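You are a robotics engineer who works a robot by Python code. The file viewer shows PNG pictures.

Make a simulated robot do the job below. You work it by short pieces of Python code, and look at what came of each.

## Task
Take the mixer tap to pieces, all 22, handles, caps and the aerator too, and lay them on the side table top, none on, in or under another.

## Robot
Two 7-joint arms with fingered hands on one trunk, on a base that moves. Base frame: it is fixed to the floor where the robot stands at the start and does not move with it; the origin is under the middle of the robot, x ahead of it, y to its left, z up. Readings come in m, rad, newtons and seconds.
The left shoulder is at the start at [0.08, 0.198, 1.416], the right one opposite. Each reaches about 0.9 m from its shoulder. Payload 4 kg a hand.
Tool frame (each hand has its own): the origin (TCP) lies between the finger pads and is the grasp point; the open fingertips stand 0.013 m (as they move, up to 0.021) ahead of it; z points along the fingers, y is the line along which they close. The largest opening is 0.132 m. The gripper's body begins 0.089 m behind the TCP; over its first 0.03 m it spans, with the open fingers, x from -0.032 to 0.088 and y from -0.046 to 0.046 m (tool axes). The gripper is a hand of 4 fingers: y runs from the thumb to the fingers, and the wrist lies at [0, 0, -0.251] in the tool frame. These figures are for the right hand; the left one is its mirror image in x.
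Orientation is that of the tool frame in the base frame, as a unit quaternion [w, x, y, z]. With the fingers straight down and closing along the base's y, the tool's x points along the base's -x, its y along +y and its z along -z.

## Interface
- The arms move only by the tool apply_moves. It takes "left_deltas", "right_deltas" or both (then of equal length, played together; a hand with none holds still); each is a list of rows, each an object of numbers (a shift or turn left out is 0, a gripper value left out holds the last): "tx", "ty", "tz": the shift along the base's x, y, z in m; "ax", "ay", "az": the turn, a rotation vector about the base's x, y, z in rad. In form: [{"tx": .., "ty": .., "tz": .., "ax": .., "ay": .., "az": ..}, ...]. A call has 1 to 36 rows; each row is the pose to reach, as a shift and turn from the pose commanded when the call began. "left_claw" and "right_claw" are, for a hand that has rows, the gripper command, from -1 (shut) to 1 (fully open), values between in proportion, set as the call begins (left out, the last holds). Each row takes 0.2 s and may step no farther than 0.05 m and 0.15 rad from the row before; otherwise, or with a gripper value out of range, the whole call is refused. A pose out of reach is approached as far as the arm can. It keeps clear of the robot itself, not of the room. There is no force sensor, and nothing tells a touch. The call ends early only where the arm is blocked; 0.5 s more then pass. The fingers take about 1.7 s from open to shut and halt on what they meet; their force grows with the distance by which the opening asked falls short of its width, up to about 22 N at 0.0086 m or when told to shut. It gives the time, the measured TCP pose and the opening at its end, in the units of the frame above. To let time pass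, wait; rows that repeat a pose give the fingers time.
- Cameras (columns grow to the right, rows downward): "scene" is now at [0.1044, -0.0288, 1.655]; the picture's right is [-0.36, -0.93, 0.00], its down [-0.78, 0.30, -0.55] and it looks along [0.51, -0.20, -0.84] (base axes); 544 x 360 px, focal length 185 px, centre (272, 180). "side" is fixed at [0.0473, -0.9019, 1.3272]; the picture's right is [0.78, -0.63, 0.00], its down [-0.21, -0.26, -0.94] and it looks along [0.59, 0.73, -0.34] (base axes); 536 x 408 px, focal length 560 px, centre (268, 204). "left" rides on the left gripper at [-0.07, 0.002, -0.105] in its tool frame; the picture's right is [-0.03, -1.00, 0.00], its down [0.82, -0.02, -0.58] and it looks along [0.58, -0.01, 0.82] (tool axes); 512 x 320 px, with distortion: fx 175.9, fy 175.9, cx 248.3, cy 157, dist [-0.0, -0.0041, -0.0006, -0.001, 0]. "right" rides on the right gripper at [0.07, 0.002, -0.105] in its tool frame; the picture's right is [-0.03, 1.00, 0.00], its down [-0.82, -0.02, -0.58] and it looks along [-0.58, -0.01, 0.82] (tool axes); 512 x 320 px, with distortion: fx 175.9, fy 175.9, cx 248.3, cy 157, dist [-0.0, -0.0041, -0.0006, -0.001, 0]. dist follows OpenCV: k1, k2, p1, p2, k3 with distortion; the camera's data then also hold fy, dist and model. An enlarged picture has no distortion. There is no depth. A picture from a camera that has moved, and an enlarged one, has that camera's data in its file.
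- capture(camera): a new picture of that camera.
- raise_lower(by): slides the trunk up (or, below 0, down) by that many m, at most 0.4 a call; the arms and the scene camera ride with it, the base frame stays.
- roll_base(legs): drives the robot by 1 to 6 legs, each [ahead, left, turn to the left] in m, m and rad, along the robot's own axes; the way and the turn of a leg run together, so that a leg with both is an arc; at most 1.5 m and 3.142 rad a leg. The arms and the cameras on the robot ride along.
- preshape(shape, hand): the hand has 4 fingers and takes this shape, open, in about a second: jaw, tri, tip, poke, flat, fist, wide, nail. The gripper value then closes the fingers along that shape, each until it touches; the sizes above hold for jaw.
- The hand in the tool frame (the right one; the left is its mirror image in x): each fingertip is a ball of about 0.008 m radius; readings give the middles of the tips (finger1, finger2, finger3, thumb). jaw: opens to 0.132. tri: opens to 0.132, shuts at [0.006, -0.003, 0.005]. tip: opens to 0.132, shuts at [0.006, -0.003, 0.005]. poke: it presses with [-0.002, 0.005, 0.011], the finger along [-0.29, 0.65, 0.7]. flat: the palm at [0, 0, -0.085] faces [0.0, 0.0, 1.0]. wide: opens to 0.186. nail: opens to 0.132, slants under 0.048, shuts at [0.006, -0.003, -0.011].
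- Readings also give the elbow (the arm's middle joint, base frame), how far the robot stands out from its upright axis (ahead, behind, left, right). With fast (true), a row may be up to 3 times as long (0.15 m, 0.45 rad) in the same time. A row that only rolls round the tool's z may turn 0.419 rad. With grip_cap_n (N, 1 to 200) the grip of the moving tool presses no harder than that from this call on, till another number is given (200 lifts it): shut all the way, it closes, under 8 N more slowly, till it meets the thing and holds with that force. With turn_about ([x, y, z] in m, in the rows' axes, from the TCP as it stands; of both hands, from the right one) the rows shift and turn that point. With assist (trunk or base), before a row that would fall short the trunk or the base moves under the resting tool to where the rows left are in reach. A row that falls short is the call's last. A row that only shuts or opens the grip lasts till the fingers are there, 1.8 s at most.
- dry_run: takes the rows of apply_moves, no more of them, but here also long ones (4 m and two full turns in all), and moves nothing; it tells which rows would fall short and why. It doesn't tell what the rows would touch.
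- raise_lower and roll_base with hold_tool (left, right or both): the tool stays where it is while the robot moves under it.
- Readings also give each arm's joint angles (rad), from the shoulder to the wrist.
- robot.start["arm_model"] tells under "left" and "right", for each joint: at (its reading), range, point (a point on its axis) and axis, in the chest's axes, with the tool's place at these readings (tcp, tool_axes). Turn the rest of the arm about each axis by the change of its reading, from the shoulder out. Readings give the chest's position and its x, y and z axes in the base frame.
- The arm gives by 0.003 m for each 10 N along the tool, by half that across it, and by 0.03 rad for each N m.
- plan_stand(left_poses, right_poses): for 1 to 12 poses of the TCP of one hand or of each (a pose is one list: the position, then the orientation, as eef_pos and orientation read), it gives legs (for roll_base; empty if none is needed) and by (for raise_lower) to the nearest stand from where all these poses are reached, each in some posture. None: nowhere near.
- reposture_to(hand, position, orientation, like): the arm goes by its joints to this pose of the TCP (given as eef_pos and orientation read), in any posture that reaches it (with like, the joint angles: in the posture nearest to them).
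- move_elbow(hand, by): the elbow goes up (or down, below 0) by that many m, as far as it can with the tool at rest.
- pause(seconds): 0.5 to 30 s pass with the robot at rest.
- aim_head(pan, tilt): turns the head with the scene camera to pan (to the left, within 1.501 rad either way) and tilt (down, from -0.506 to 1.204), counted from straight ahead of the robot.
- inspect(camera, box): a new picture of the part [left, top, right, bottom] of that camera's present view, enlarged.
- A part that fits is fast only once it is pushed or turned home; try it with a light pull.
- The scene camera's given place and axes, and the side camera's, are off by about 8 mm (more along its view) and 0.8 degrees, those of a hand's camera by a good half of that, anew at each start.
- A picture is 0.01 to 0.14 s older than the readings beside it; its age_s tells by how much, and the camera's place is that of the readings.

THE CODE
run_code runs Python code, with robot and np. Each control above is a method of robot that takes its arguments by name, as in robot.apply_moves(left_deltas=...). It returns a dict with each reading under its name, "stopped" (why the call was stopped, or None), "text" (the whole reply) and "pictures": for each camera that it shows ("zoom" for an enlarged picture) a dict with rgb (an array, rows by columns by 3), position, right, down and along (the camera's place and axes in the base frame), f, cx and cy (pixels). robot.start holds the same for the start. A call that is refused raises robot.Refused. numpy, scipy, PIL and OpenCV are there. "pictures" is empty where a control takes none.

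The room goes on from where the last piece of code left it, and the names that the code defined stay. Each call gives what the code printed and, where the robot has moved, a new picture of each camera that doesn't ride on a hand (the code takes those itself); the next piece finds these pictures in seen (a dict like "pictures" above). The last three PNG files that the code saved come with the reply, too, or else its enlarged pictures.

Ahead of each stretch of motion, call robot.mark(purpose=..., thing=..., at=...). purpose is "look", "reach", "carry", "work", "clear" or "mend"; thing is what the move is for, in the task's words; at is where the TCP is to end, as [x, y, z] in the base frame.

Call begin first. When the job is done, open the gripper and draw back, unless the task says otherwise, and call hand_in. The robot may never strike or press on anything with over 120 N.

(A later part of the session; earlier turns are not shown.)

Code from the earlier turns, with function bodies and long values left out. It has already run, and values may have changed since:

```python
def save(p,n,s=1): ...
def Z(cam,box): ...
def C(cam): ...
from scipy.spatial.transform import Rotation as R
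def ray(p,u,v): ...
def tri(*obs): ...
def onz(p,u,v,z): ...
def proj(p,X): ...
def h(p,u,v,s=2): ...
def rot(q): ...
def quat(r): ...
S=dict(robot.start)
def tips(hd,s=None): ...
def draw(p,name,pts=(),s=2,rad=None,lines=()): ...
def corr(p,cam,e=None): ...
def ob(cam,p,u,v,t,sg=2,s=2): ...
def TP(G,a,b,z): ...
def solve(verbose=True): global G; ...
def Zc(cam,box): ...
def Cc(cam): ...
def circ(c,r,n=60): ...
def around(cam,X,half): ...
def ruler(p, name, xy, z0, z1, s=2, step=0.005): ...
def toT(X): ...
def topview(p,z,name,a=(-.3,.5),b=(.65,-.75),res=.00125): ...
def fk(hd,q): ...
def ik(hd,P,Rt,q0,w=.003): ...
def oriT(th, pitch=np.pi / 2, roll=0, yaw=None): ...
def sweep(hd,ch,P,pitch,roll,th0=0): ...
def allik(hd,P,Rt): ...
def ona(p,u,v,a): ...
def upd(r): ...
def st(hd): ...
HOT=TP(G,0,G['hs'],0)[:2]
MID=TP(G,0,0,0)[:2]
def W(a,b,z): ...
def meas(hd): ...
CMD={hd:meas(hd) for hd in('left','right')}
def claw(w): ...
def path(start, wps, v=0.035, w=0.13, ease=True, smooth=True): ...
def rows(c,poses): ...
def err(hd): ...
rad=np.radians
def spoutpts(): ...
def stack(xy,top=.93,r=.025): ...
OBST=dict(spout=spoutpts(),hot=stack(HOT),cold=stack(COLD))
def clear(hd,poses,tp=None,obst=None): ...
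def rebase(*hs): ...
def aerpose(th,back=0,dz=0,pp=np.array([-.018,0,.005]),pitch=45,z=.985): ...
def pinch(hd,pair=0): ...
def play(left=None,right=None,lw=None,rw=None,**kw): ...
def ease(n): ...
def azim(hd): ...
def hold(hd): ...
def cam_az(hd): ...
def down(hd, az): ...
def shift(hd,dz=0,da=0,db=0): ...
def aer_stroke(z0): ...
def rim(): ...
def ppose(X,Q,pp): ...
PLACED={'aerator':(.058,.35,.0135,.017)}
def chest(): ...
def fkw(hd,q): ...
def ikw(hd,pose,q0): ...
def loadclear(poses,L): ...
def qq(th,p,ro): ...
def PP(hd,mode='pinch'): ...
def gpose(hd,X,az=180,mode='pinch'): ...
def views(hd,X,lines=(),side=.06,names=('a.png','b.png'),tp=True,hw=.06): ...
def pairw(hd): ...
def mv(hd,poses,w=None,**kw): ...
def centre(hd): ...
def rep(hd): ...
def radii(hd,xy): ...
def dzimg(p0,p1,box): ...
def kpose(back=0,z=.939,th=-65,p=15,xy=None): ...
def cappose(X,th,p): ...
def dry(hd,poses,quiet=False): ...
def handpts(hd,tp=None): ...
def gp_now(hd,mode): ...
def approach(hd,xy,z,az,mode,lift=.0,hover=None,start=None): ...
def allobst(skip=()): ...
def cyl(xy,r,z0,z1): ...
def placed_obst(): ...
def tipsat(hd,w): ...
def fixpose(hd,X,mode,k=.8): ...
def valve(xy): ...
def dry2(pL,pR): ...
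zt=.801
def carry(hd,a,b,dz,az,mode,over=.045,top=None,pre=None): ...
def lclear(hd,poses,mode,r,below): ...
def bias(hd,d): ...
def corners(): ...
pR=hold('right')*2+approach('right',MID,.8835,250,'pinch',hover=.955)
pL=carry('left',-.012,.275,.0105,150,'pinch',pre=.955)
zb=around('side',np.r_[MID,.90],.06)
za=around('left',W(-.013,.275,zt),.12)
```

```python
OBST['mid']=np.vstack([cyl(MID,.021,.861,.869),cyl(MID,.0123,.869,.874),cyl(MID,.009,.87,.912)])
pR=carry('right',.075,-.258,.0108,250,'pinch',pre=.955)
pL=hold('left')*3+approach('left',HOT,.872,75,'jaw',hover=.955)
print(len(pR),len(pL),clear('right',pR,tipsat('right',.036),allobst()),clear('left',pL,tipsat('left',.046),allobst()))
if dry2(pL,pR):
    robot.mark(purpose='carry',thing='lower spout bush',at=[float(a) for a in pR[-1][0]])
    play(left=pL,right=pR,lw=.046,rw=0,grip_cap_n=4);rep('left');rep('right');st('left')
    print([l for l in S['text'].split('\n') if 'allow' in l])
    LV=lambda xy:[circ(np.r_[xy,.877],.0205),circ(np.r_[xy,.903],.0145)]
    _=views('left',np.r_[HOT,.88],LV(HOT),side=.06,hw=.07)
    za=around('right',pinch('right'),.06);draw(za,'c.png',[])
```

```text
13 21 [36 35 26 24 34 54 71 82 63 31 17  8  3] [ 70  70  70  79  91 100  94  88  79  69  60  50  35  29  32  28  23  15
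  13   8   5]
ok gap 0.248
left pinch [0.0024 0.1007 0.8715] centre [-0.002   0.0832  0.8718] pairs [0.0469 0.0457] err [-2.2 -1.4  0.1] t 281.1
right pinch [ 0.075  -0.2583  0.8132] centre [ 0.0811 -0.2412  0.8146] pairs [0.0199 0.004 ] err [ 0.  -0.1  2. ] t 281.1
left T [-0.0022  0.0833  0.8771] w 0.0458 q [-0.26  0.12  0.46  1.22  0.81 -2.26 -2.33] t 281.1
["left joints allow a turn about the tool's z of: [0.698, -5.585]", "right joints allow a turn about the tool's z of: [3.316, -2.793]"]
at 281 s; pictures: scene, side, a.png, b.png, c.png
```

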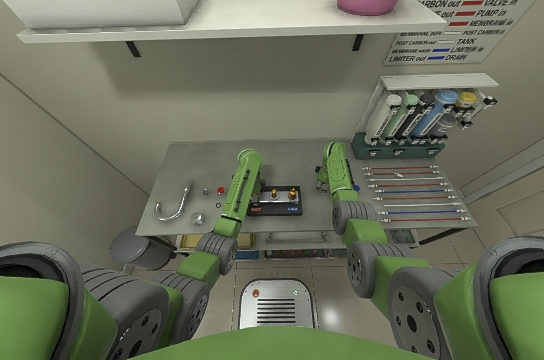

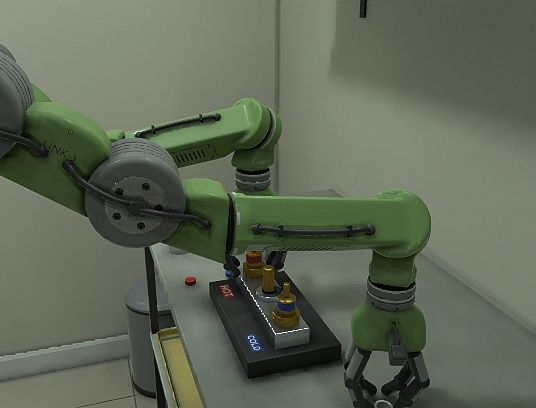

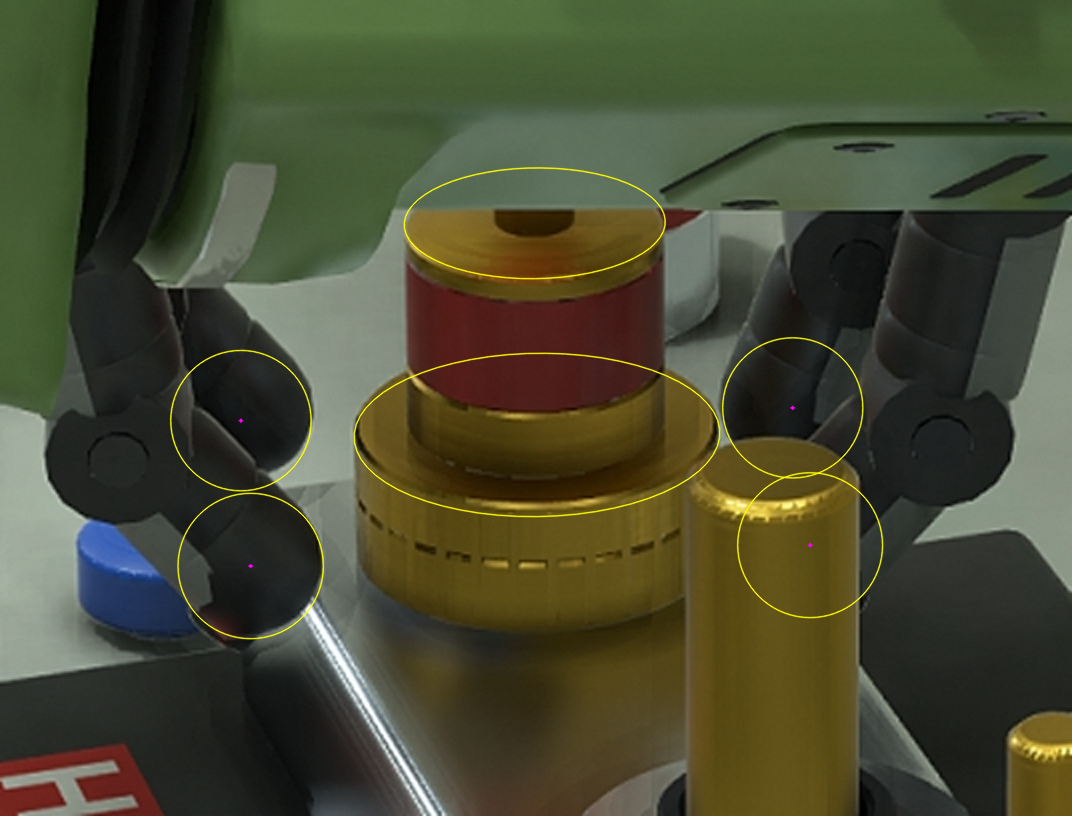

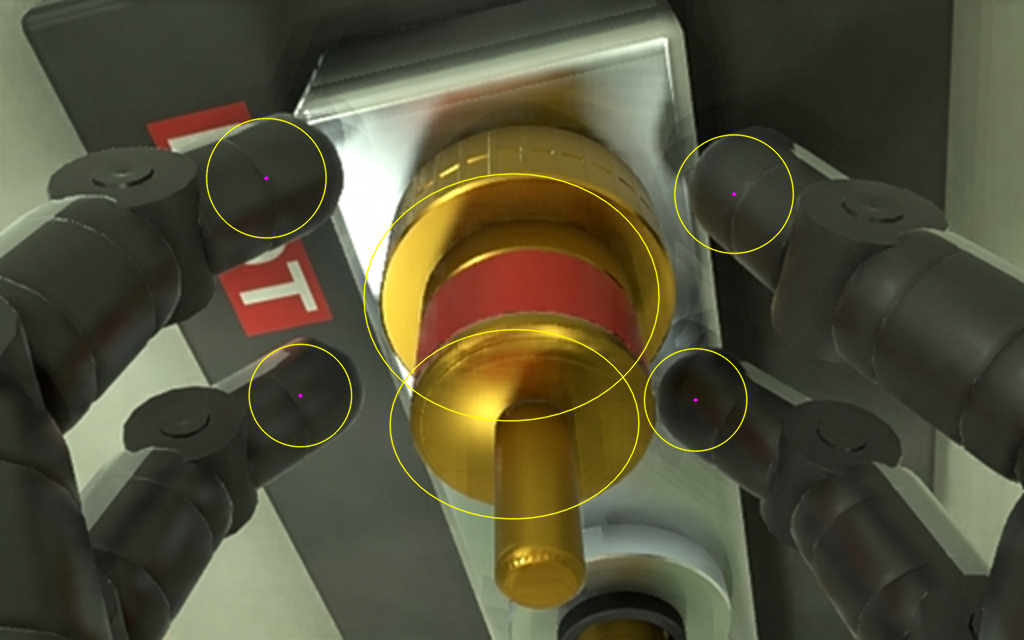

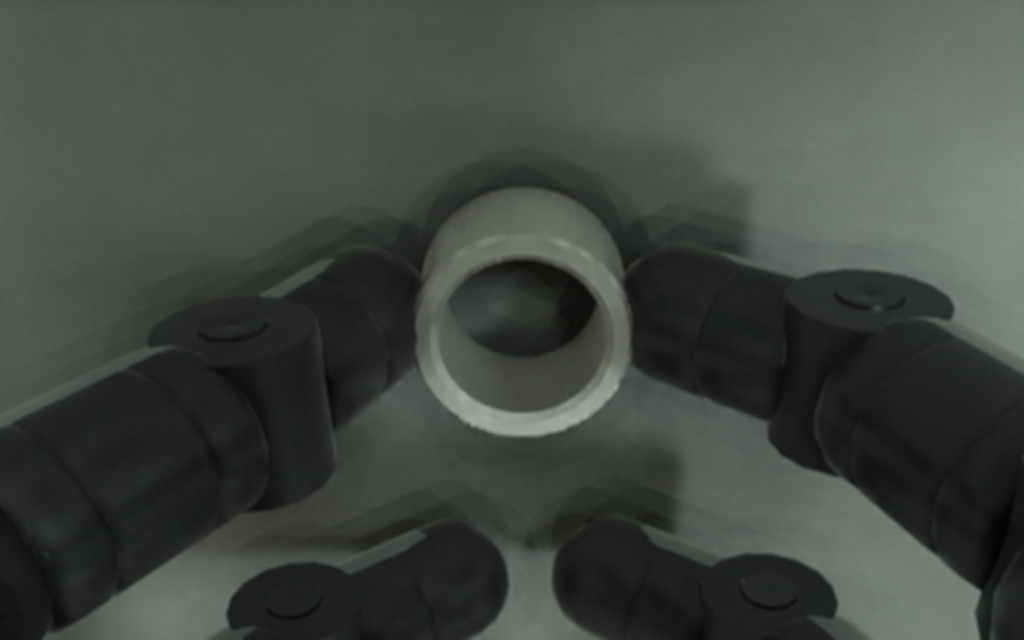

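```python
PLACED['bush2']=(.075,-.258,.0123,.016)
bias('left',W(-.0016,-.0008,0)-W(0,0,0));bias('right',W(-.0007,-.0004,.0013)-W(0,0,0))
robot.mark(purpose='work',thing='hot valve',at=[float(a) for a in gpose('left',np.r_[HOT,.872],75,'jaw')[0]])
play(left=[gpose('left',np.r_[HOT,.872],75,'jaw')],right=[shift('right',-.002)]);rep('left');rep('right')
play(left=hold('left')*4,right=hold('right')*4,lw=0,rw=.036,grip_cap_n=18);rep('left')
def rollposes(hd,deg,step=.36):
    tot=rad(deg);n=int(np.ceil(abs(tot)/step+1.2));wt=np.ones(n);wt[0]=.3;wt[1]=.75;wt[-1]=.5
    P,Q=CMD[hd];return [(P,R.from_rotvec([0,0,a])*Q) for a in np.cumsum(wt)/wt.sum()*tot]
pL=rollposes('left',310)
pR=path(CMD['right'],[shift('right',.035),gpose('right',W(.03,-.31,.96),200,'jaw'),gpose('right',W(.02,-.33,.98),160,'jaw')],v=.025)
print(len(pL),clear('left',pL,tipsat('left',.046),dict(m=OBST['mid'])))
if dry2(pL,pR):
    play(left=pL,right=pR);rep('left');st('left')
    _=views('left',np.r_[HOT,.88],LV(HOT),side=.06,hw=.07)
```

```text
left pinch [0.0051 0.1022 0.8709] centre [0.0007 0.0847 0.8712] pairs [0.0469 0.0457] err [ 0.5  0.1 -0.5] t 281.7
right pinch [ 0.0745 -0.2592  0.8111] centre [ 0.0806 -0.2421  0.8125] pairs [0.0199 0.004 ] err [ 0.2 -0.5  0.6] t 281.7
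left pinch [0.0032 0.1019 0.8724] centre [-0.0012  0.0837  0.8726] pairs [0.0204 0.0148] err [-0.9 -1.4 -0.5] t 283.9
17 [40 42 30 22 17 21 17 20 26 36 42 31 23 17 21 17 17]
left hand would fall short: row 10, 11, 12, 13, 14, 15, 16, 17 (row 10: joint 7 at its end (1 is at the shoulder); short by 0.001 m and 2.409 rad; another posture of the arm reaches the last pose; with assist the robot looks for a place from which the rows are in reach)
left fingertips at the last pose, as now bent (base frame): [[0.621, -0.169, 0.873], [0.585, -0.175, 0.873], [0.587, -0.205, 0.873], [0.625, -0.205, 0.872]]
right fingertips at the last pose, as now bent (base frame): [[0.475, -0 gap 0.336
at 284 s; pictures: scene, side
```

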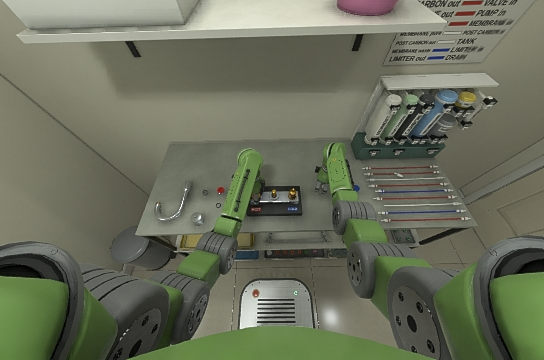

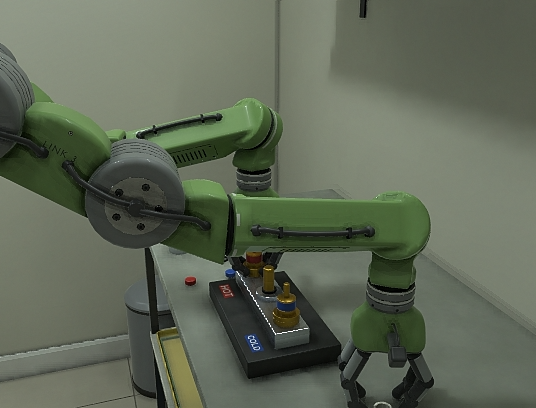

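```python
p=around('side',np.r_[MID,.88],.16);draw(p,'a.png')
p=Cc('scene');draw(p,'b.png')
p=around('left',np.r_[HOT,.88],.06);draw(p,'c.png')
rep('left');rep('right');st('left');st('right')
```

```text
left pinch [0.0032 0.1019 0.8724] centre [-0.0012  0.0837  0.8726] pairs [0.0204 0.0148] err [-0.9 -1.4 -0.5] t 283.9
right pinch [ 0.0742 -0.2591  0.8113] centre [ 0.0806 -0.2418  0.8114] pairs [0.0364 0.0363] err [ 0.3 -0.2  0.5] t 283.9
left T [-0.0009  0.0833  0.8765] w 0.0207 q [-0.26  0.12  0.46  1.21  0.81 -2.25 -2.34] t 283.9
right T [ 0.0807 -0.2417  0.8166] w 0.0364 q [ 0.08  0.46  0.31  0.7   2.6   1.76 -0.28] t 283.9
at 284 s; pictures: a.png, b.png, c.png
```

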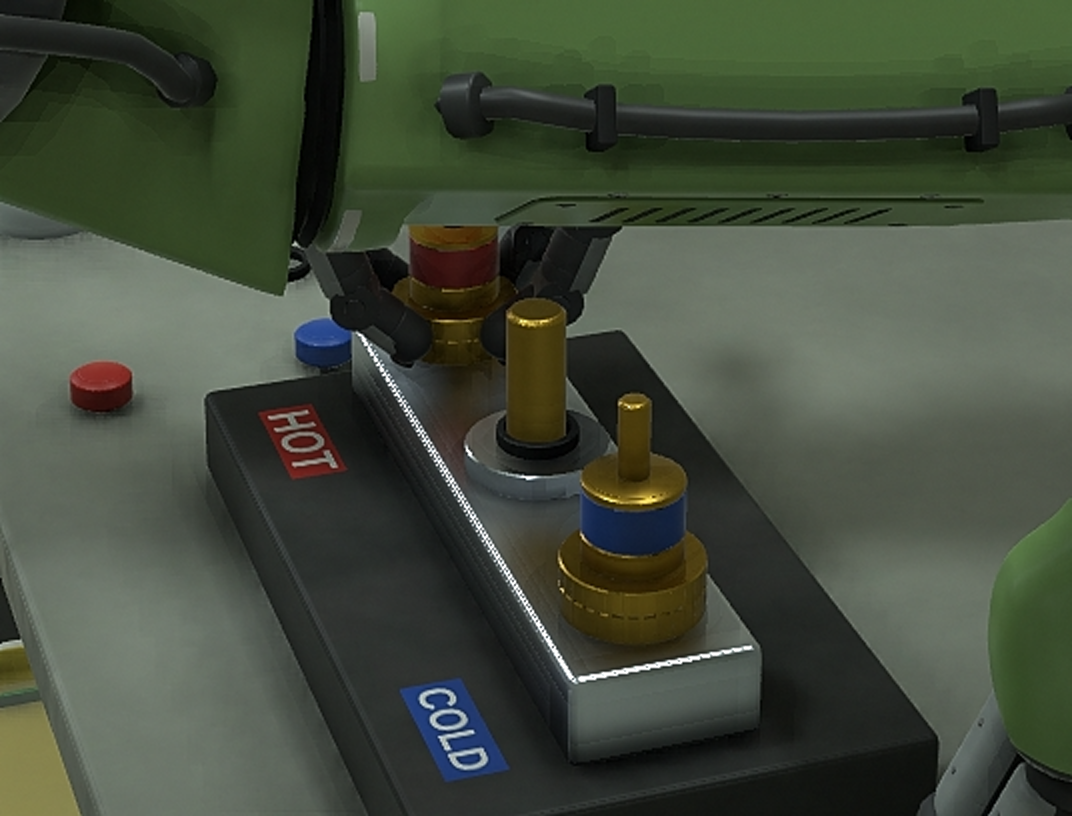

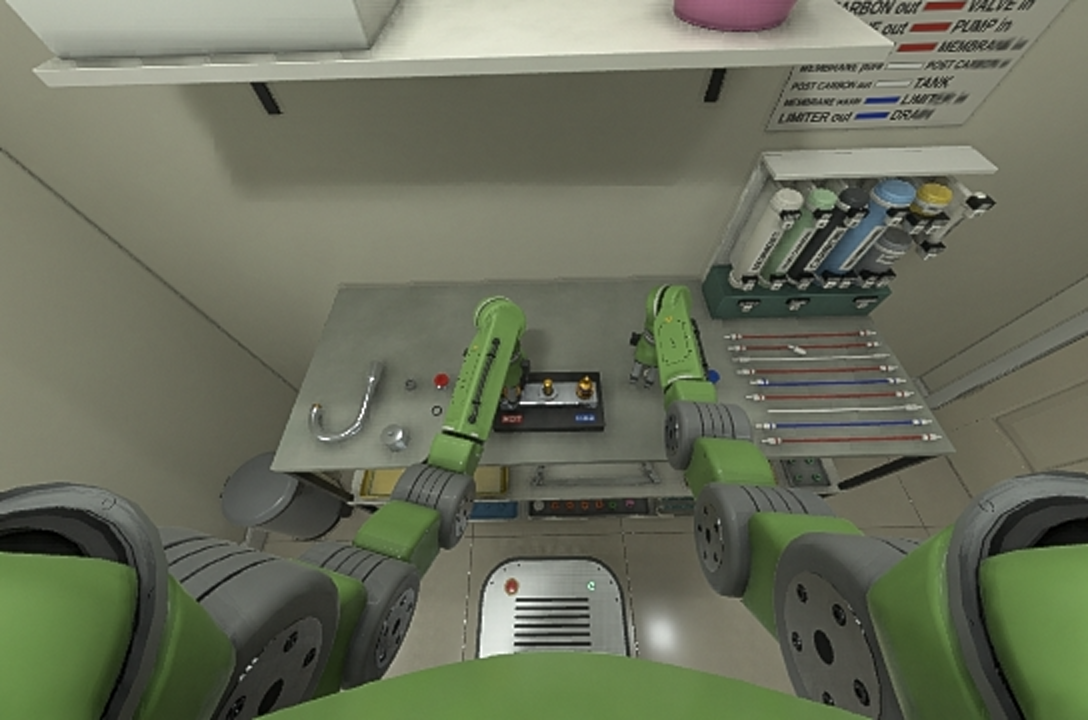

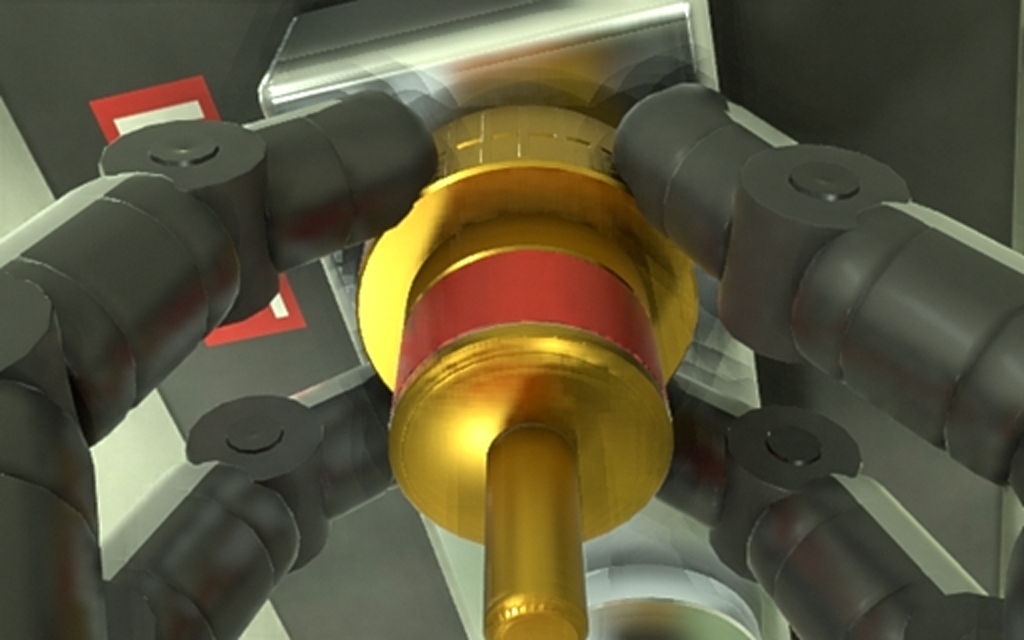

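```python
def rows(c,poses):
    out=[];prev=np.zeros(3)
    for P,Q in poses:
        d=P-c[0];a=(Q*c[1].inv()).as_rotvec();n=np.linalg.norm(a)
        u=a/n if n>1e-6 else (prev/np.linalg.norm(prev) if np.linalg.norm(prev)>1e-6 else np.array([0,0,1.]))
        a=min([a+2*np.pi*k*u for k in(-2,-1,0,1,2)],key=lambda v:np.linalg.norm(v-prev));prev=a
        out.append(dict(tx=float(d[0]),ty=float(d[1]),tz=float(d[2]),ax=float(a[0]),ay=float(a[1]),az=float(a[2])))
    return out
pL=rollposes('left',310)
pR=path(CMD['right'],[shift('right',.035),gpose('right',W(.03,-.31,.96),200,'jaw'),gpose('right',W(.02,-.33,.98),160,'jaw')],v=.025)
print(len(pL),len(pR),[round(r['az'],2) for r in rows(CMD['left'],pL)])
print(dry('left',pL),dry2(pL,pR))
```

```text
17 15 [0.1, 0.37, 0.71, 1.06, 1.41, 1.76, 2.11, 2.45, 2.8, 3.15, 3.5, 3.84, 4.19, 4.54, 4.89, 5.24, 5.41]
left every row is in reach
ok gap 0.336
True True
at 284 s; pictures: scene, side
```

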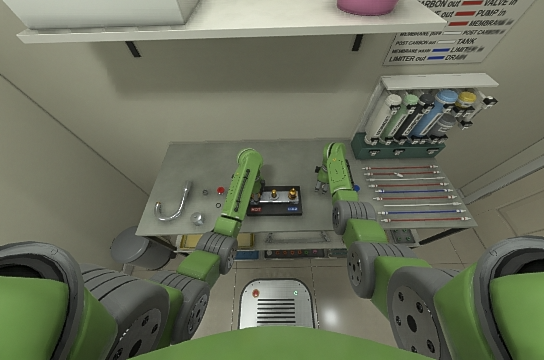

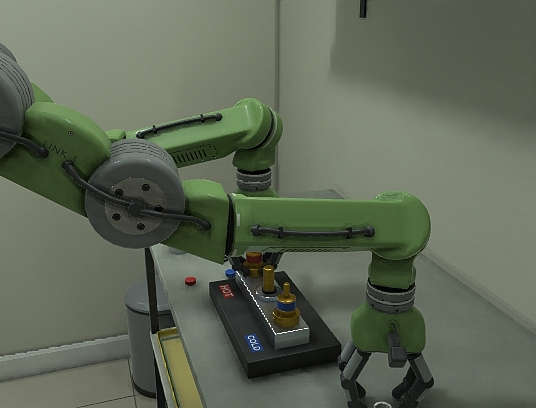

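```python
robot.mark(purpose='work',thing='hot valve',at=[float(x) for x in CMD['left'][0]])
play(left=pL,right=pR)
rep('left');rep('right');print(err('left'))
p=around('side',np.r_[HOT,.885],.06);draw(p,'a.png')
p=around('left',np.r_[HOT,.88],.06);draw(p,'b.png')
```

```text
left pinch [0.0156 0.0924 0.8722] centre [-0.0007  0.0839  0.8725] pairs [0.0204 0.0115] err [-1.3 -1.  -0.5] t 287.8
right pinch [ 0.0018 -0.3249  0.9801] centre [ 0.0192 -0.3311  0.9802] pairs [0.0364 0.0363] err [-0.7 -1.3  0.4] t 287.8
('err mm', array([-1.2679, -1.0377, -0.5   ]), 'rad', array([ 0.0078,  0.0062, -0.0064]))
at 288 s; pictures: scene, side, a.png, b.png
```

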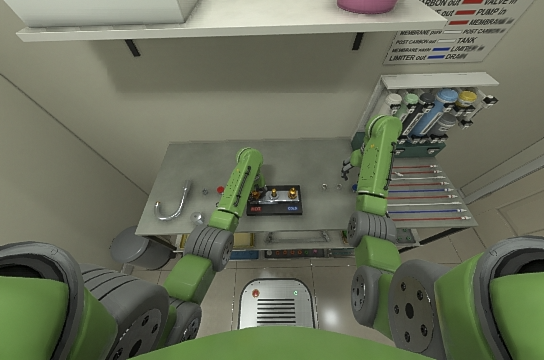

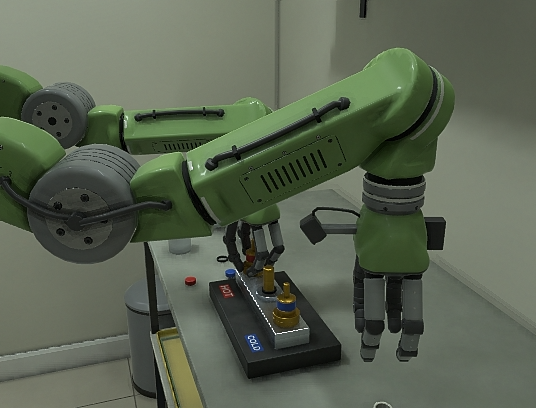

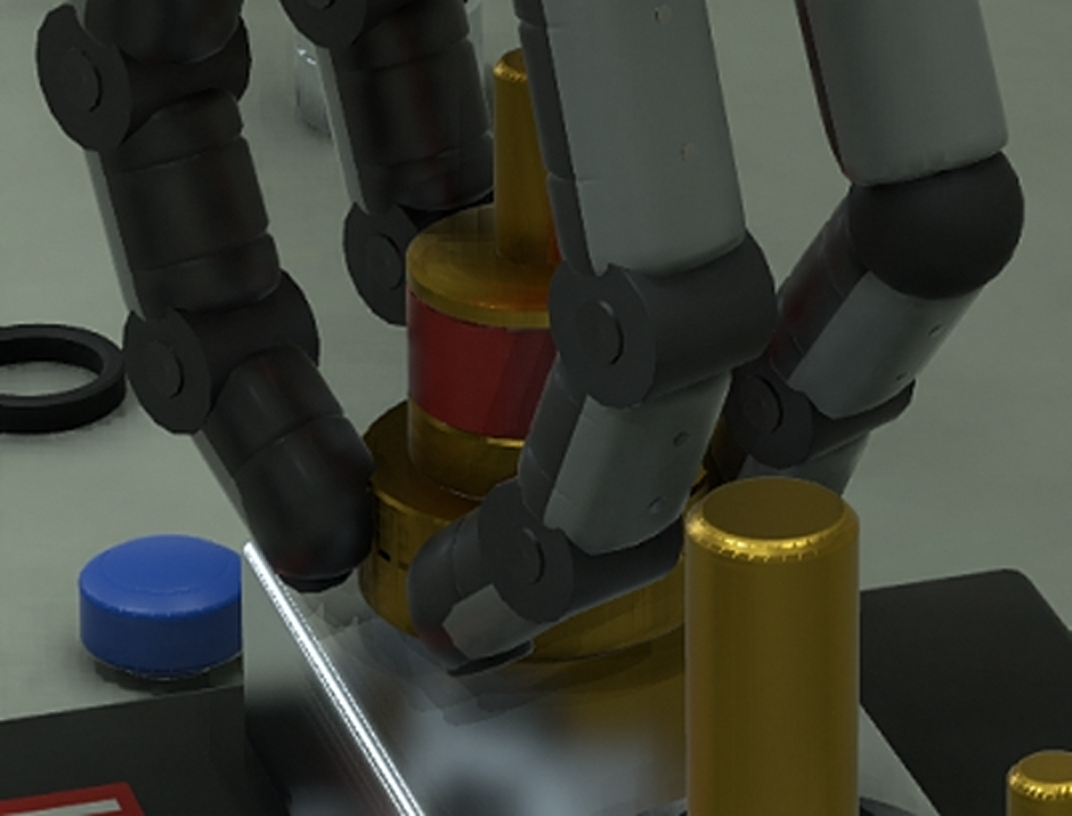

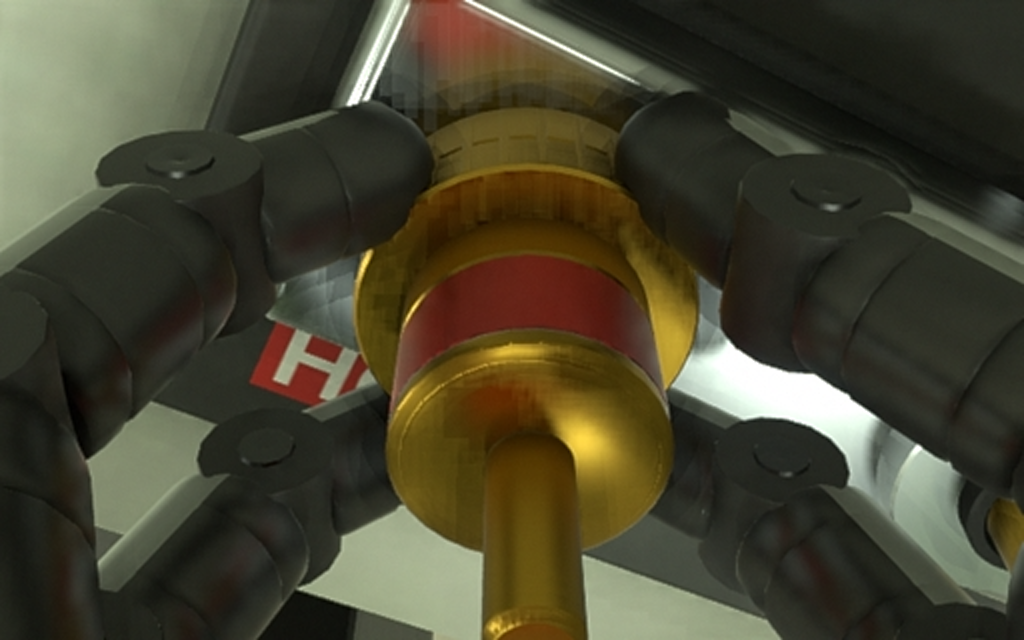

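```python
def stroke(hd,deg=310,wo=.040,dz=.0013,cap=18):
    mv(hd,hold(hd),wo)
    mv(hd,rollposes(hd,-deg,.40))
    mv(hd,[shift(hd,dz)]*5,0,grip_cap_n=cap)
    mv(hd,rollposes(hd,deg))
    rep(hd)
stroke('left')
p=around('side',np.r_[HOT,.885],.06);draw(p,'a.png')
p=around('left',np.r_[HOT,.88],.06);draw(p,'b.png')
```

```text
left pinch [0.0172 0.0931 0.874 ] centre [0.0003 0.0851 0.8739] pairs [0.0164 0.0158] err [-0.5  0.3  0. ] t 298.3
at 298 s; pictures: scene, side, a.png, b.png
```

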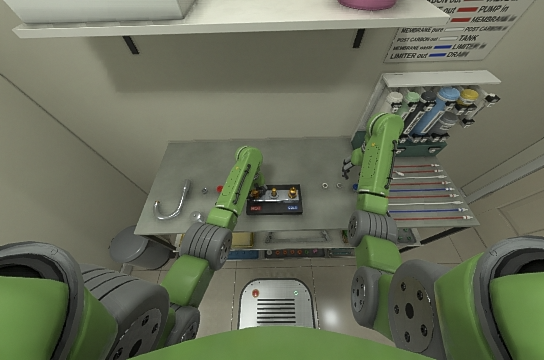

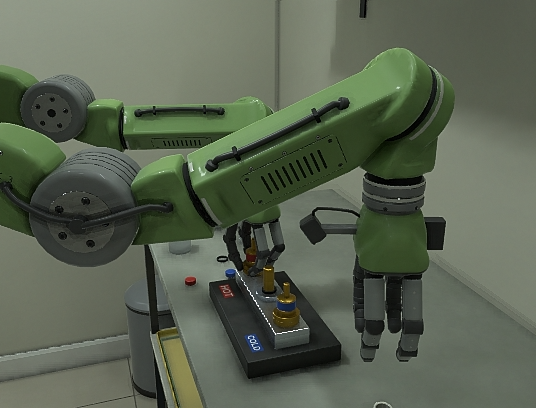

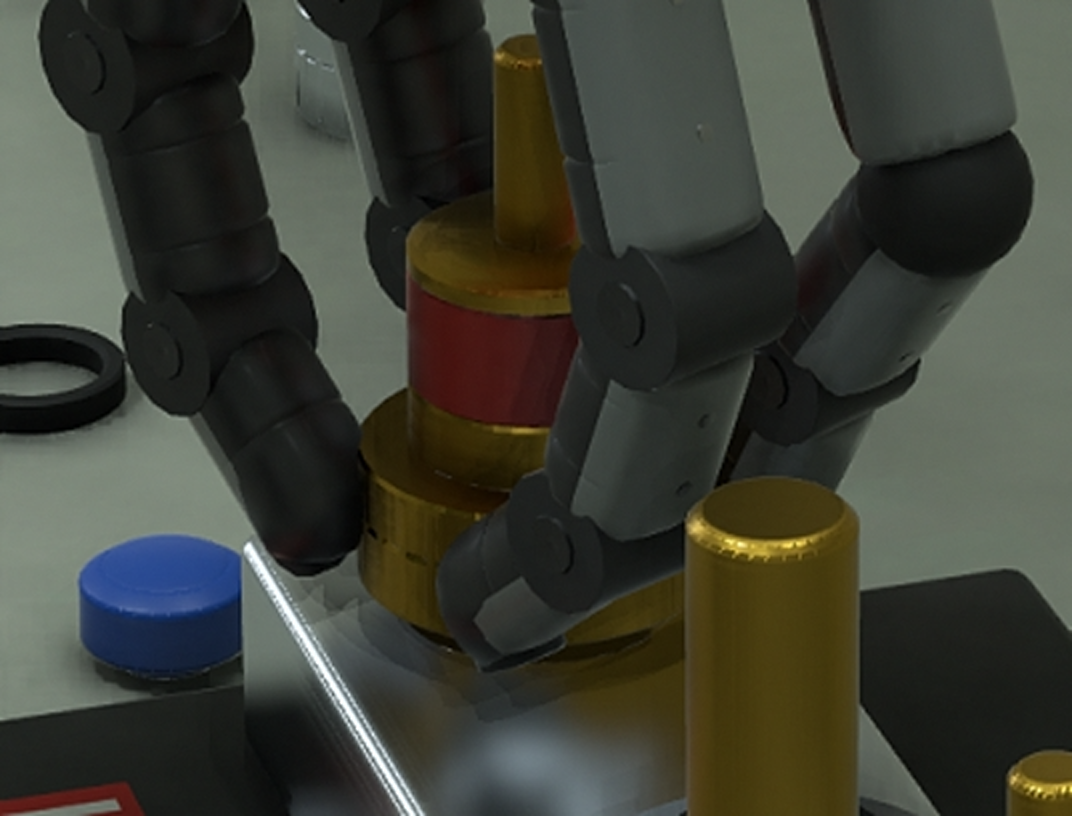

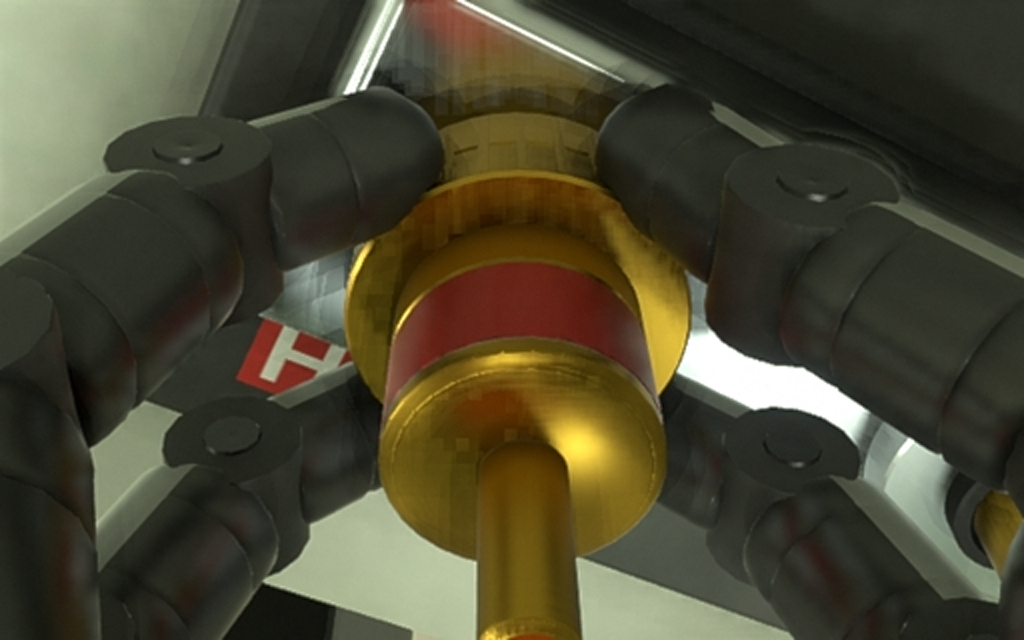

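```python
stroke('left',dz=.0015)
z0=S['left_eef_pos'][2]
mv('left',[shift('left',.002),shift('left',.004)])
rep('left');print('rise',S['left_eef_pos'][2]-z0)
p=around('side',np.r_[HOT,.885],.06);draw(p,'a.png')
p=around('left',np.r_[HOT,.88],.06);draw(p,'b.png')
```

```text
left pinch [0.0167 0.093  0.8759] centre [0.0003 0.0853 0.8759] pairs [0.016  0.0179] err [ 0.4  0.6 -0.5] t 308.9
left pinch [0.0168 0.0929 0.8763] centre [0.0004 0.0853 0.8764] pairs [0.016  0.0179] err [ 0.4  0.5 -4. ] t 309.8
rise 0.000500000000000056
at 310 s; pictures: scene, side, a.png, b.png
```

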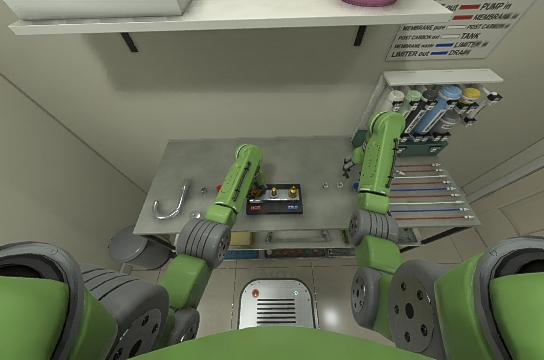

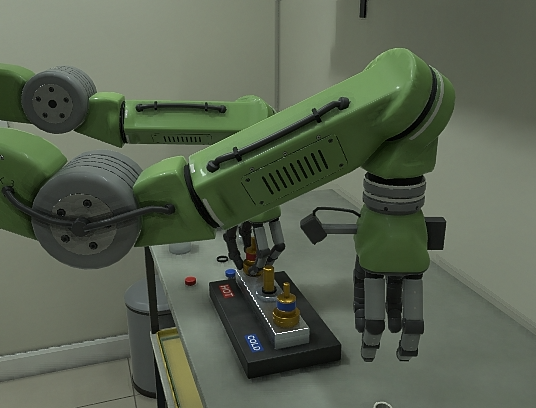

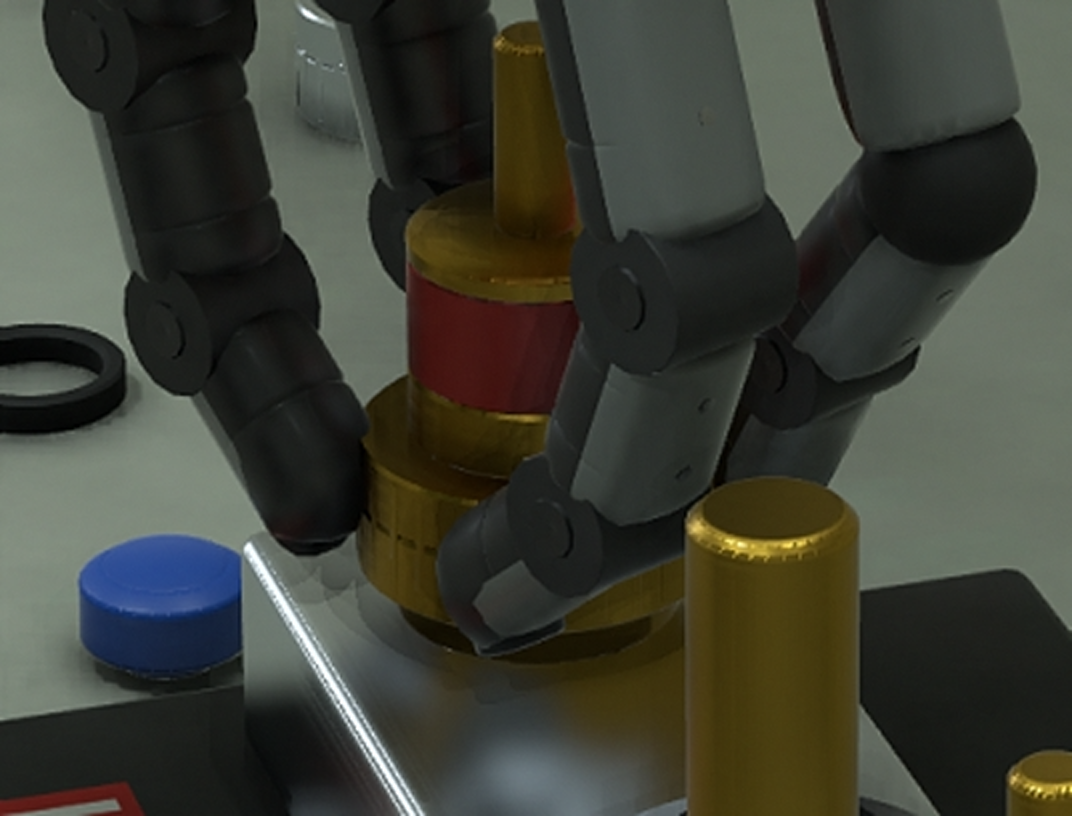

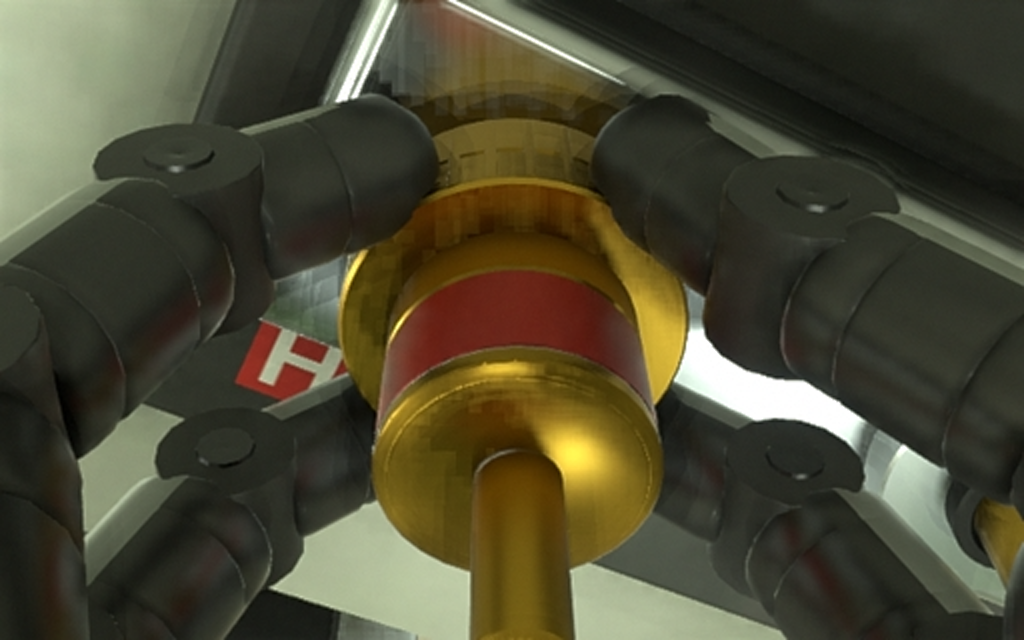

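```python
def stroke(hd,deg=310,wo=.040,back=-.002,cap=18,pull=True):
    mv(hd,[shift(hd,back)],wo)
    mv(hd,rollposes(hd,-deg,.40))
    mv(hd,hold(hd)*5,0,grip_cap_n=cap)
    mv(hd,rollposes(hd,deg))
    z0=S[hd+'_eef_pos'][2]
    if pull: mv(hd,[shift(hd,.002),shift(hd,.004)])
    rep(hd);print('rise',round(S[hd+'_eef_pos'][2]-z0,4));return err(hd)[1][2]
stroke('left',back=-.0025)
p=around('side',np.r_[HOT,.885],.06);draw(p,'a.png')
p=around('left',np.r_[HOT,.88],.06);draw(p,'b.png')
```

```text
left pinch [0.0163 0.0923 0.8825] centre [0.0001 0.0848 0.8825] pairs [0.0154 0.0178] err [-0.1  0.1  1.2] t 322.1
rise 0.0045
at 322 s; pictures: scene, side, a.png, b.png
```

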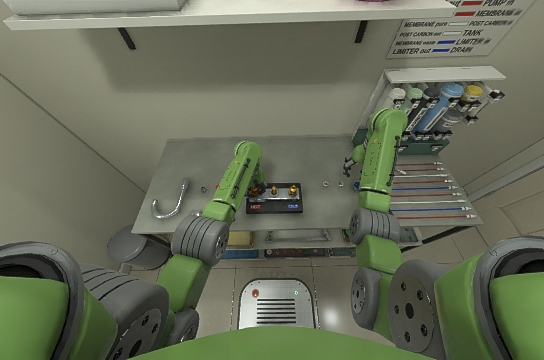

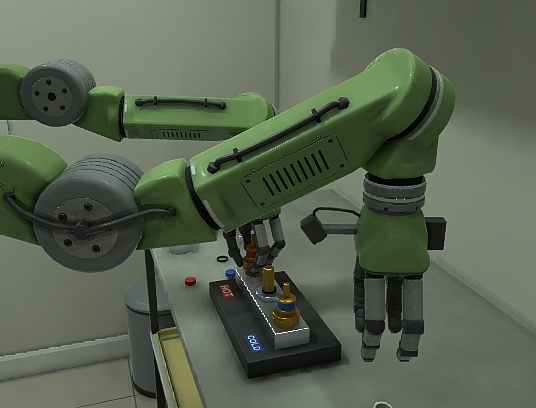

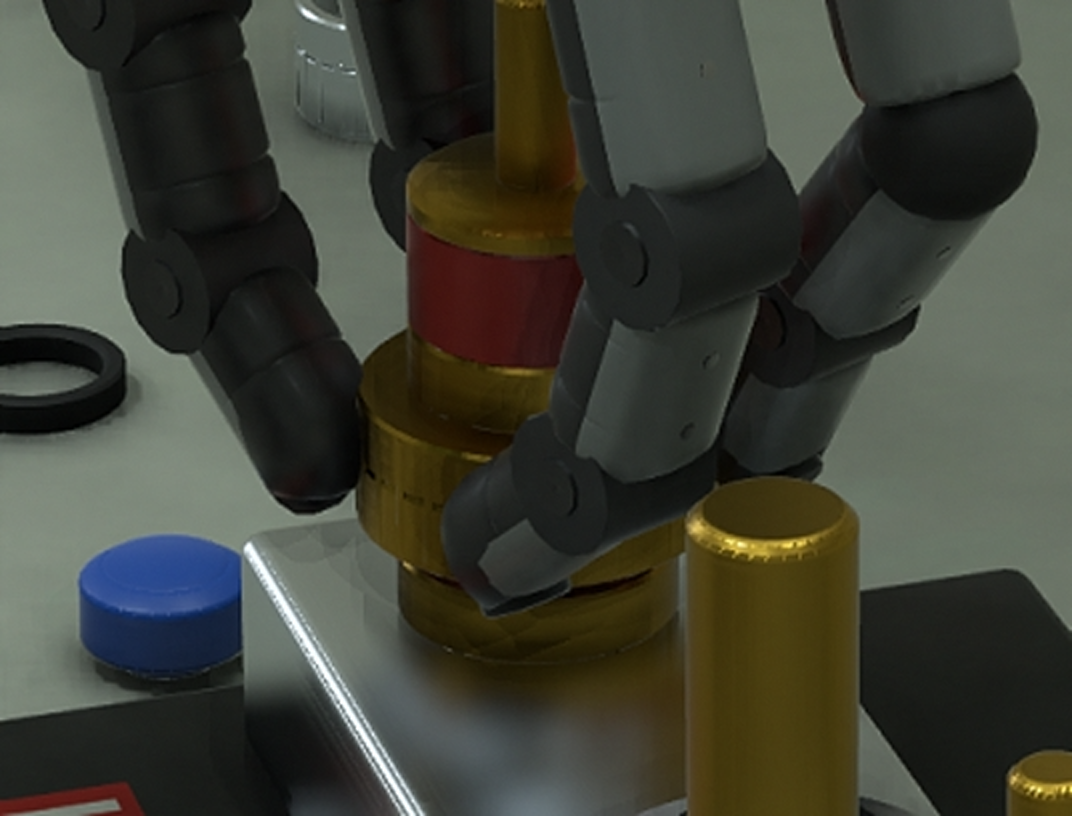

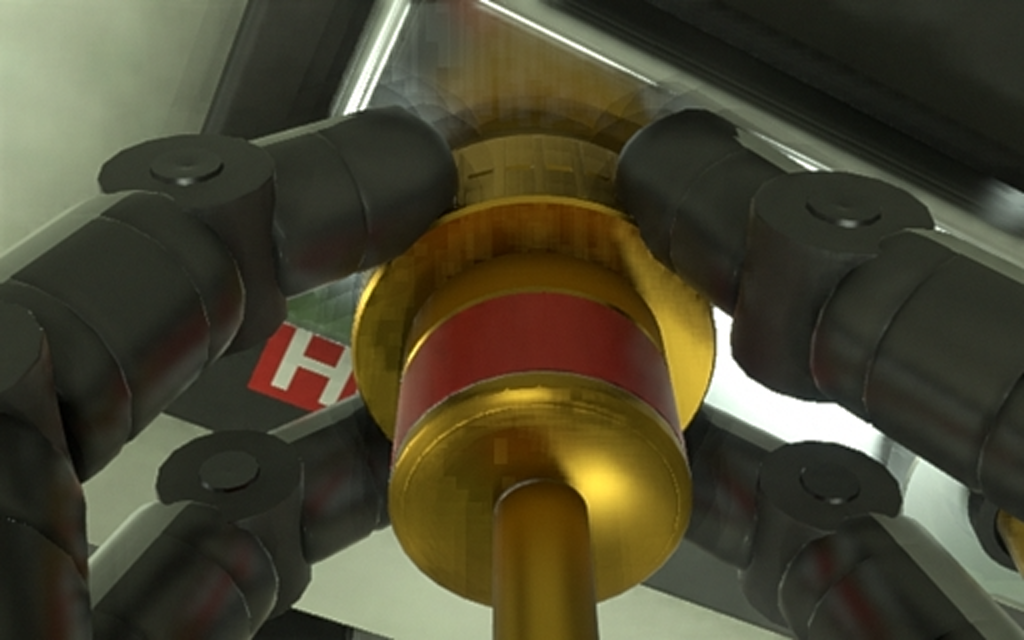

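```python
robot.mark(purpose='carry',thing='hot valve',at=[float(x) for x in shift('left',.035)[0]])
mv('left',path(CMD['left'],[shift('left',.035)],v=.009))
rep('left')
p=around('side',np.r_[HOT,.895],.06);draw(p,'a.png')
p=around('left',np.r_[HOT,.88],.06);draw(p,'b.png')
p=around('scene',np.r_[HOT,.88],.08);draw(p,'c.png')
```

```text
left pinch [0.0171 0.0931 0.9169] centre [0.0009 0.0855 0.9169] pairs [0.0154 0.0178] err [0.7 0.8 0.6] t 323.6
at 324 s; pictures: scene, side, a.png, b.png, c.png
```

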